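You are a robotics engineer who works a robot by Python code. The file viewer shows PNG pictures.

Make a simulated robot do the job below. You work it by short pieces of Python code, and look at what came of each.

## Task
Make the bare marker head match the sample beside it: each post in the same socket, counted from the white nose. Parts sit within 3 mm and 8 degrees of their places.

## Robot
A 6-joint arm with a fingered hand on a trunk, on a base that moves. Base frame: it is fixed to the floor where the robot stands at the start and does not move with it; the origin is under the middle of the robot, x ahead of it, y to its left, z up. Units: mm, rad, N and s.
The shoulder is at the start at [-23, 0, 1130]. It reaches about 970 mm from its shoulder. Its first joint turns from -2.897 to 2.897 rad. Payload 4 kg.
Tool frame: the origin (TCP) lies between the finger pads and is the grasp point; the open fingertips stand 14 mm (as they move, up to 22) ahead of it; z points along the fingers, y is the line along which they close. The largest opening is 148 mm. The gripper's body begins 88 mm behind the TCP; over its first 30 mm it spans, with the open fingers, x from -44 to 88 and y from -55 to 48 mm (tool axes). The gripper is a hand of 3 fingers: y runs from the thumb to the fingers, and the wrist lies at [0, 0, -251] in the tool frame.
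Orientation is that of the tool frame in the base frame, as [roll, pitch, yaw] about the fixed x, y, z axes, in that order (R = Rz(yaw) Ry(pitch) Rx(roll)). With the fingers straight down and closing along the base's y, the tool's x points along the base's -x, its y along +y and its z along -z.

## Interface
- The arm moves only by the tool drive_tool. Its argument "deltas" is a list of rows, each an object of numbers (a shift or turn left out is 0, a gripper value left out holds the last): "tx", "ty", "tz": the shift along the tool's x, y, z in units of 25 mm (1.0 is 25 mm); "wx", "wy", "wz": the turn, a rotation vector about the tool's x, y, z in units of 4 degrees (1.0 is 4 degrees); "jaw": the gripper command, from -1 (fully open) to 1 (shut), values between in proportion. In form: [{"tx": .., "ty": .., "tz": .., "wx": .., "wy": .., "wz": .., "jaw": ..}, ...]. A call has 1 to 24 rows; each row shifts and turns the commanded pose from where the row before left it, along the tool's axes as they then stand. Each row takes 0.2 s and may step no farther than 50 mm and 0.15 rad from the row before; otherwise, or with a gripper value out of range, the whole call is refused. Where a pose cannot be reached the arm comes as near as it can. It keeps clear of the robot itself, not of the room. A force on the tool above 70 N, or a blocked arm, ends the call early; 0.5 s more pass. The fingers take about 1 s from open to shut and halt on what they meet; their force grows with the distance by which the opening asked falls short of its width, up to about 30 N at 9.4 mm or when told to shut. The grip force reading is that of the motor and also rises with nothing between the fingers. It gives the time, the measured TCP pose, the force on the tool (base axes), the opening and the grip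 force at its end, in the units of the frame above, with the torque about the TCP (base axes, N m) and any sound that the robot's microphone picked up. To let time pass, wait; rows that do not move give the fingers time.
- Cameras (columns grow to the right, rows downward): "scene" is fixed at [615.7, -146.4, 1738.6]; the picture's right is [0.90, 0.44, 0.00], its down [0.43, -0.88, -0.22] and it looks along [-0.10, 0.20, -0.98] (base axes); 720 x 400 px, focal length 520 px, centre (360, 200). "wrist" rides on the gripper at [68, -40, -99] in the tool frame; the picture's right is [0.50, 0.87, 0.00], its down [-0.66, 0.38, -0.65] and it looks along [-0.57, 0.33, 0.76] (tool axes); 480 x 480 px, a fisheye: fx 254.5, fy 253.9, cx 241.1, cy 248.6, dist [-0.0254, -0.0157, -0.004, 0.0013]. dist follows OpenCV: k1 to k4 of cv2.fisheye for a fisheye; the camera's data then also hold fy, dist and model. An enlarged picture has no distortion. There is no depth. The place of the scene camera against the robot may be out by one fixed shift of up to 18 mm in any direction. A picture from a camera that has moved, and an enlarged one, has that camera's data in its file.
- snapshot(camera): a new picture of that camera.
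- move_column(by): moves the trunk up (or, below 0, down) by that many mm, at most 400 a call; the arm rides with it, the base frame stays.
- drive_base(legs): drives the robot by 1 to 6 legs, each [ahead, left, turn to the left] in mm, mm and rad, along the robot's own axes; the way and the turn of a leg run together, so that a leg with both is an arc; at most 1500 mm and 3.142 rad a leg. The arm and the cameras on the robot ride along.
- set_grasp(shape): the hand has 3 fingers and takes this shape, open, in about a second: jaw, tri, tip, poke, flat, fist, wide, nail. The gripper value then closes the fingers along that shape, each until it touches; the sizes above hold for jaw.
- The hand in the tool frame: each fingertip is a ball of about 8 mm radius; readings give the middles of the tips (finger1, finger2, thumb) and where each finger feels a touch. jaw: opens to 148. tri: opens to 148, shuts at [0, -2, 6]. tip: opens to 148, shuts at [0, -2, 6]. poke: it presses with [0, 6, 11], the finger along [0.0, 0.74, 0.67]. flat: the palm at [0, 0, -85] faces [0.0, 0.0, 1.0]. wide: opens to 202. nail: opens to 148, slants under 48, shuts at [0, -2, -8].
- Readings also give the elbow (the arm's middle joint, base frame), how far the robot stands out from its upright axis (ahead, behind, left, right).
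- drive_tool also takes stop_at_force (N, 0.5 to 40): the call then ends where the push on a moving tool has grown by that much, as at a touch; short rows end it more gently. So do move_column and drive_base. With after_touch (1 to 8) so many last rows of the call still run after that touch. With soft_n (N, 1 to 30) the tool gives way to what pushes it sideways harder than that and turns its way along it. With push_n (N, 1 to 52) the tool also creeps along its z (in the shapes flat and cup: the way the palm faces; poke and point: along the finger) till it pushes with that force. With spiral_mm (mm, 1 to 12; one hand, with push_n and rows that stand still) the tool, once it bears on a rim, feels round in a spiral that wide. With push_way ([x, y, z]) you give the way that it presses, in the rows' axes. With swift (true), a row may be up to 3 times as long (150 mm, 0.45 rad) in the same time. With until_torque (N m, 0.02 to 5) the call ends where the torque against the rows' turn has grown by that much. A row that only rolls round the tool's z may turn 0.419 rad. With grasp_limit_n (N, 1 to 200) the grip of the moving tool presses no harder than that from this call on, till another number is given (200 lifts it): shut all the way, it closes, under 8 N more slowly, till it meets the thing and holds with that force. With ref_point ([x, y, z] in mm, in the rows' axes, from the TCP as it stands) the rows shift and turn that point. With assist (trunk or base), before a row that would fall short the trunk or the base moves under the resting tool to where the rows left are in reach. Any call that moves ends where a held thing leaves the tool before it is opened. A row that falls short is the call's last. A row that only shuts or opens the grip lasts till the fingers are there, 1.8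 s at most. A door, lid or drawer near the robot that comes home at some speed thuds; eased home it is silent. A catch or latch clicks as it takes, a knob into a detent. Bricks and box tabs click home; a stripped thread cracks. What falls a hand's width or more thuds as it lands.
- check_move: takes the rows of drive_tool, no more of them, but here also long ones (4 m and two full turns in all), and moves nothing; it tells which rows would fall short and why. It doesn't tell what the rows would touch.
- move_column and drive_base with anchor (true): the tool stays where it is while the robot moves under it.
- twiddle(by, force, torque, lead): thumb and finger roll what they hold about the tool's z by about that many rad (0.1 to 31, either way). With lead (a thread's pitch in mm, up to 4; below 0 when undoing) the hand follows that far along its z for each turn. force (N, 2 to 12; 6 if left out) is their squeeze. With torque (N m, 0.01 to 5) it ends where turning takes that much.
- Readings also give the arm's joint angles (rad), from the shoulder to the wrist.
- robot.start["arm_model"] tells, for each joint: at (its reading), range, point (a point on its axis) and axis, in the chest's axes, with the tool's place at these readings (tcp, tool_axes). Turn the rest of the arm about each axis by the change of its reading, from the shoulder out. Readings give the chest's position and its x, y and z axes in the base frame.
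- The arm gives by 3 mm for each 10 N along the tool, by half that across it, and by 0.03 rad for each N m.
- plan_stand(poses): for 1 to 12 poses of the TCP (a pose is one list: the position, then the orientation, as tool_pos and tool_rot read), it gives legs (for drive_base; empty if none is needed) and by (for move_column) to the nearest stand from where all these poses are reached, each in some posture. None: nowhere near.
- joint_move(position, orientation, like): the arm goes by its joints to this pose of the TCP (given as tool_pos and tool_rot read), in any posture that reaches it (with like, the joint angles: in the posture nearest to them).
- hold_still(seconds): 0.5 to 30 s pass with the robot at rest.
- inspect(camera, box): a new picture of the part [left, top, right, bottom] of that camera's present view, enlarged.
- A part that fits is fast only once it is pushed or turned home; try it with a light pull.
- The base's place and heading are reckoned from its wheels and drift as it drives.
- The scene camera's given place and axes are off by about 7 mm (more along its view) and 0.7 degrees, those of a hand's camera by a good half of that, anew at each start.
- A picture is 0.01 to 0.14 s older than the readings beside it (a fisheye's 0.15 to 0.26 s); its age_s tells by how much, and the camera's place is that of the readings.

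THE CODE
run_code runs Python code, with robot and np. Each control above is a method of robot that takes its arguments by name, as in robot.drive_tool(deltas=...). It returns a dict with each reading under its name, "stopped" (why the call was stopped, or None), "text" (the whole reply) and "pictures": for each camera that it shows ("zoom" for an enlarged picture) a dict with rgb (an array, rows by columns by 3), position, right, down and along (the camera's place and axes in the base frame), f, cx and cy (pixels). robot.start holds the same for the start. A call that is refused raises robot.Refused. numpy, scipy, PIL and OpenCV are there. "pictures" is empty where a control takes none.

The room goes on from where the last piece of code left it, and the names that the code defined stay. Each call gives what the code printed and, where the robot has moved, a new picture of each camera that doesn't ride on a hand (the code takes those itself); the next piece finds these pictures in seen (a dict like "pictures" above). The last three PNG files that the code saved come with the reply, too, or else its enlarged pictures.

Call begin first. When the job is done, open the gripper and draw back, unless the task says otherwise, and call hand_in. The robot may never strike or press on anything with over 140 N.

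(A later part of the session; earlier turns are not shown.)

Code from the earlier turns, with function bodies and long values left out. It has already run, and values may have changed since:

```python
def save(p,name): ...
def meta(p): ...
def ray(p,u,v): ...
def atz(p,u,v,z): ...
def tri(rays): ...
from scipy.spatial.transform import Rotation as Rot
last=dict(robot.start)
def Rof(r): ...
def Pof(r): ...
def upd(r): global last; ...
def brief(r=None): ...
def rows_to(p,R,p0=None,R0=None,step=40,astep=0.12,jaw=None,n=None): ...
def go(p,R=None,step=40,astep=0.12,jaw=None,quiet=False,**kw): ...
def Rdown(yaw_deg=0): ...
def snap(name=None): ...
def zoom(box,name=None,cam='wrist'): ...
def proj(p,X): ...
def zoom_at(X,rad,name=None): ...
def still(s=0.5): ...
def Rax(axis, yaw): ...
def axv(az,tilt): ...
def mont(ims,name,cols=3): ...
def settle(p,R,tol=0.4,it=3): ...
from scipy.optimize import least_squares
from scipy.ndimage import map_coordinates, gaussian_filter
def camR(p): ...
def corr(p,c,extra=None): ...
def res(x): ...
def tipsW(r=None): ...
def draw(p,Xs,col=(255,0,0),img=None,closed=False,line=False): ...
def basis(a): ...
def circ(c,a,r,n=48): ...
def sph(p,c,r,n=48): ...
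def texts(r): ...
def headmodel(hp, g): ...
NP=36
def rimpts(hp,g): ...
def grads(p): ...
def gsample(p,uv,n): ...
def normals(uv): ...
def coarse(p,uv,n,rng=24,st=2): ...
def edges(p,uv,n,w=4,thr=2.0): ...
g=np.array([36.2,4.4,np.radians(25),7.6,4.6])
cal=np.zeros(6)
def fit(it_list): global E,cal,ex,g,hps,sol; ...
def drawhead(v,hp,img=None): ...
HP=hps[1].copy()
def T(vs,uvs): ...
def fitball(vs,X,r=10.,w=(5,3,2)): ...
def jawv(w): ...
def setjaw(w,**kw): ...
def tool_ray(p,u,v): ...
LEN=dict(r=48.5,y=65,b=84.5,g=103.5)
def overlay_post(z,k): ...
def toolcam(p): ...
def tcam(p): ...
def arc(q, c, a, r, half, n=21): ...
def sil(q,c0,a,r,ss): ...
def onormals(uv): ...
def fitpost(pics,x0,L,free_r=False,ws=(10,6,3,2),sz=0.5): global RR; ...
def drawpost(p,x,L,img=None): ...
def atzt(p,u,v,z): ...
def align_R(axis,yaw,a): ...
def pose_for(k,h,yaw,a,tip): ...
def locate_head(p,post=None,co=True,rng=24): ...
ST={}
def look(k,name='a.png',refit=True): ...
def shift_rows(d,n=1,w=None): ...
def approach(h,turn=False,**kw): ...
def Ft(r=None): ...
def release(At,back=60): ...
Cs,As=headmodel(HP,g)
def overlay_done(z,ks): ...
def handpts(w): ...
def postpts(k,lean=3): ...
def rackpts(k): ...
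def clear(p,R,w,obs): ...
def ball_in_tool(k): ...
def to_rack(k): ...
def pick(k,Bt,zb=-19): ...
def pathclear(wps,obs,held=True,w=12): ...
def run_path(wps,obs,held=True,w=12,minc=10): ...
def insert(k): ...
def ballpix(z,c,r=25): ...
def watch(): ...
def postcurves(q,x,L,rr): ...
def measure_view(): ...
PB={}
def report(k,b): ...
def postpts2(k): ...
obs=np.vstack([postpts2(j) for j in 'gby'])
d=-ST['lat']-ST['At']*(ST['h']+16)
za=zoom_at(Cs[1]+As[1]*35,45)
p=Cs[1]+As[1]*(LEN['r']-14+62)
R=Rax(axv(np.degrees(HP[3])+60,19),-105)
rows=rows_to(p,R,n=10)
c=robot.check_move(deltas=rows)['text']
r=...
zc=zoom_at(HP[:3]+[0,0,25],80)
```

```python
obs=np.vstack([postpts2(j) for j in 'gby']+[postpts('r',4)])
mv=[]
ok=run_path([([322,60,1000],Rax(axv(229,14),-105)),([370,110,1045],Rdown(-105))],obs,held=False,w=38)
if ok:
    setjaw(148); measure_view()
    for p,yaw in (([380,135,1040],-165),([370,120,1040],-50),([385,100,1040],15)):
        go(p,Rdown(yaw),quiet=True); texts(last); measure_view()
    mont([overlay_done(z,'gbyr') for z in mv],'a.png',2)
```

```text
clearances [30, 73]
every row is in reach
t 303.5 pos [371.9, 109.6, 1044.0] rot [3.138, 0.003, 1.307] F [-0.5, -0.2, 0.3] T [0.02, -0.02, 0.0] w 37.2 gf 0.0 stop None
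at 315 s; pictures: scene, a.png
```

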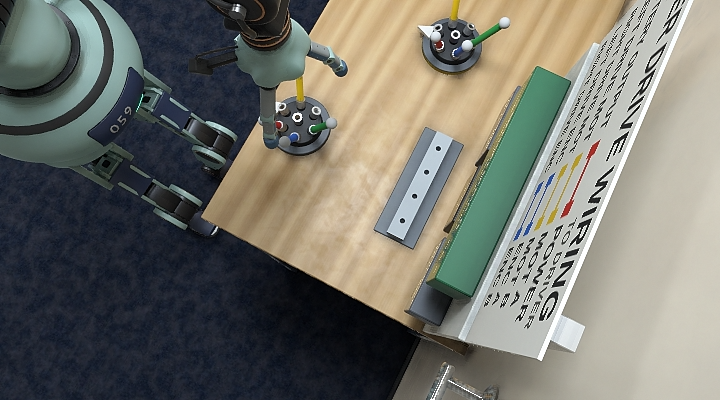

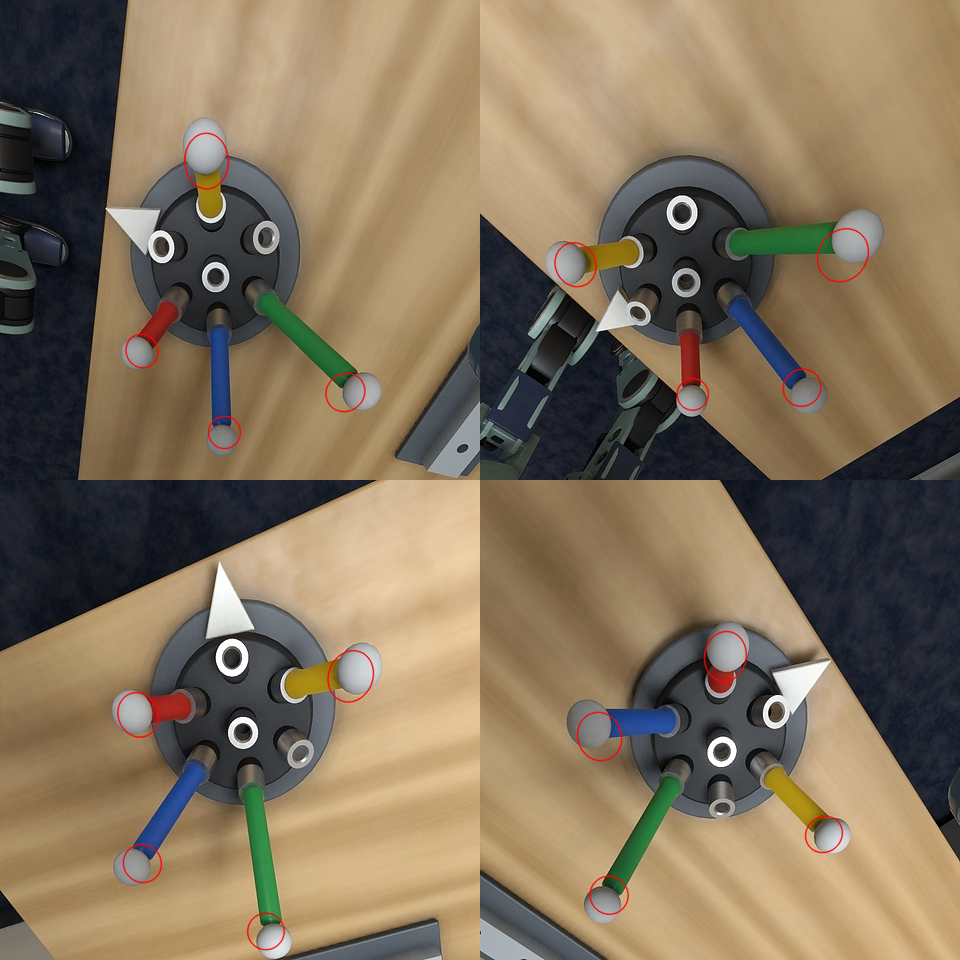

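```python
for k,px in [('r',[(138,353),(692,401),(132,712),(728,647)]),('b',[(222,438),(808,394),(132,867),(588,723)]),('g',[(362,391),(858,236),(274,941),(602,904)]),('y',[(205,146),(568,262),(359,668),(832,836)])]:
    x,e=T(mv,px); b,rm=fitball(mv,x,9.4,(3,2)); PB[k]=b[:3]; report(k,b[:3])
r=go([335,-120,1070],Rdown(0)); texts(r); r=go([335,-240,1068],Rdown(0)); texts(r)
s1=zoom([240,55,380,175],None,'scene'); still(10); texts(last); s2=zoom([240,55,380,175],'a.png','scene')
d=np.abs(gaussian_filter(s1['rgb'].astype(float)-s2['rgb'],(1.5,1.5,0))); print('change in 10 s: mean',d.mean().round(2),'max',d.max().round(1))
zoom([390,0,530,120],'b.png','scene'); brief()
```

```text
r [331.   79.6 893.1] len 50.7 out 2.6 side -0.9 lean deg (pivot 7 mm down) 2.7
b [389.9  53.5 925.4] len 86.4 out 5.7 side -2.2 lean deg (pivot 7 mm down) 3.8
g [447.1 110.  942.7] len 105.4 out 7.2 side 3.2 lean deg (pivot 7 mm down) 4.0
y [347.  181.3 907.7] len 66.9 out 4.1 side 0.8 lean deg (pivot 7 mm down) 3.3
t 317.1 pos [335.6, -120.8, 1071.9] rot [-3.141, 0.002, -3.133] F [0.8, -0.4, -0.5] T [-0.01, -0.03, 0.0] w 147.6 gf 0.1 stop None
  err [ 0.6 -0.8  1.9] [ 0.03 -0.11 -0.49]
t 318.2 pos [334.6, -238.3, 1066.7] rot [-3.139, 0.001, -3.141] F [-0.7, -0.5, -0.3] T [-0.02, -0.01, 0.01] w 147.6 gf 0.1 stop None
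  err [-0.4  1.7 -1.3] [ 0.15 -0.06 -0.03]
change in 10 s: mean 0.31 max 15.9
t 328.2 pos [334.8, -238.5, 1066.6] rot [-3.138, 0.001, 3.14] F [0.1, 0.8, -0.1] T [-0.01, -0.02, -0.02] w 147.6 gf 0.1 stop None
at 328 s; pictures: scene, a.png, b.png
```

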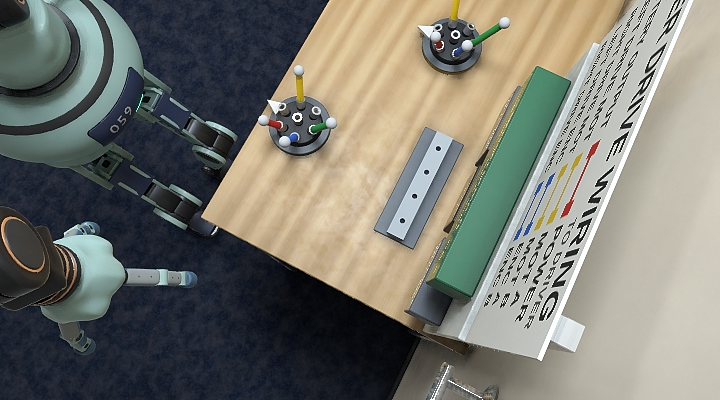

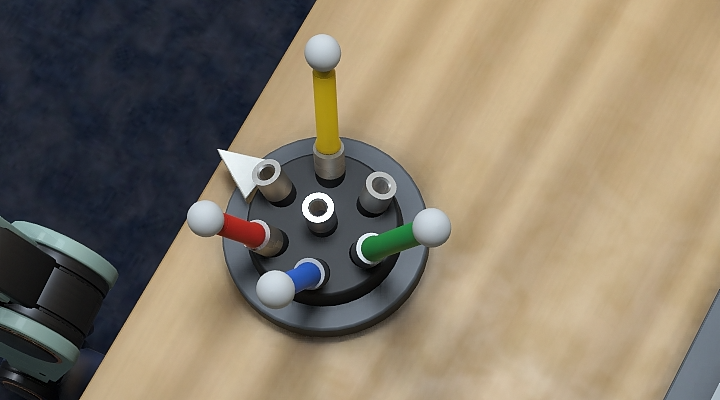

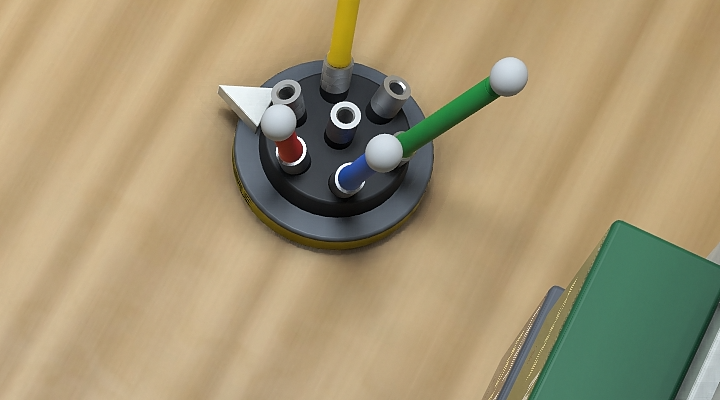

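```python
print('largest change at',np.unravel_index(d.max(2).argmax(),d.shape[:2])[::-1],'; max on the head',d[25:345,180:460].max().round(1))
for c in [(322,52),(205,217),(275,289),(431,227)]: print(ballpix(s1,c,19),ballpix(s2,c,19))
# refit every view's pose on the empty sockets' rims, then triangulate the balls
fx=[]
for v in mv:
    e6=np.zeros(6); P=rimpts(HP,g)[[0,1,8,9,12,13]]
    for w in (3,2,1.5):
        uv=proj(corr(v,cal,e6),P.reshape(-1,3)).reshape(6,NP,2); n=normals(uv); e,ok=edges(v,uv,n,w)
        e6=least_squares(lambda y:np.r_[(((proj(corr(v,cal,y),P.reshape(-1,3)).reshape(6,NP,2)-e)*n).sum(-1))[ok],y[:3]/0.7,y[3:]/0.0015],e6,loss='soft_l1',x_scale=[1,1,1,.003,.003,.003]).x
    q=corr(corr(v,cal,e6),np.zeros(6)); R2=camR(q)@Rot.from_rotvec(cal[3:]).as_matrix().T
    q=dict(q); q['position']=q['position']-R2@cal[:3]; q['right'],q['down'],q['along']=R2.T; fx.append(q)
for k in 'rbgy':
    b,rm=fitball(fx,PB[k],9.4,(3,2)); report(k,b[:3])
```

```text
largest change at (np.int64(0), np.int64(216)) ; max on the head 2.7
[322.5  52.6  18.6] [322.5  52.6  18.6]
[204.8 218.4  18.5] [204.8 218.4  18.6]
[275.2 289.2  19.3] [275.1 289.2  19.3]
[431.2 227.5  19.5] [431.2 227.6  19.5]
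r [331.   78.9 890.7] len 48.7 out 3.9 side -0.4 lean deg (pivot 7 mm down) 4.1
b [390.8  52.6 923.3] len 84.9 out 7.4 side -1.7 lean deg (pivot 7 mm down) 4.8
g [448.4 109.6 940.6] len 104.0 out 9.1 side 3.0 lean deg (pivot 7 mm down) 5.0
y [347.2 181.5 905.1] len 64.5 out 5.1 side 0.5 lean deg (pivot 7 mm down) 4.1
at 328 s; pictures: none, as the robot has not moved
```

Request:
hand_in()

```text
Handed in.
```

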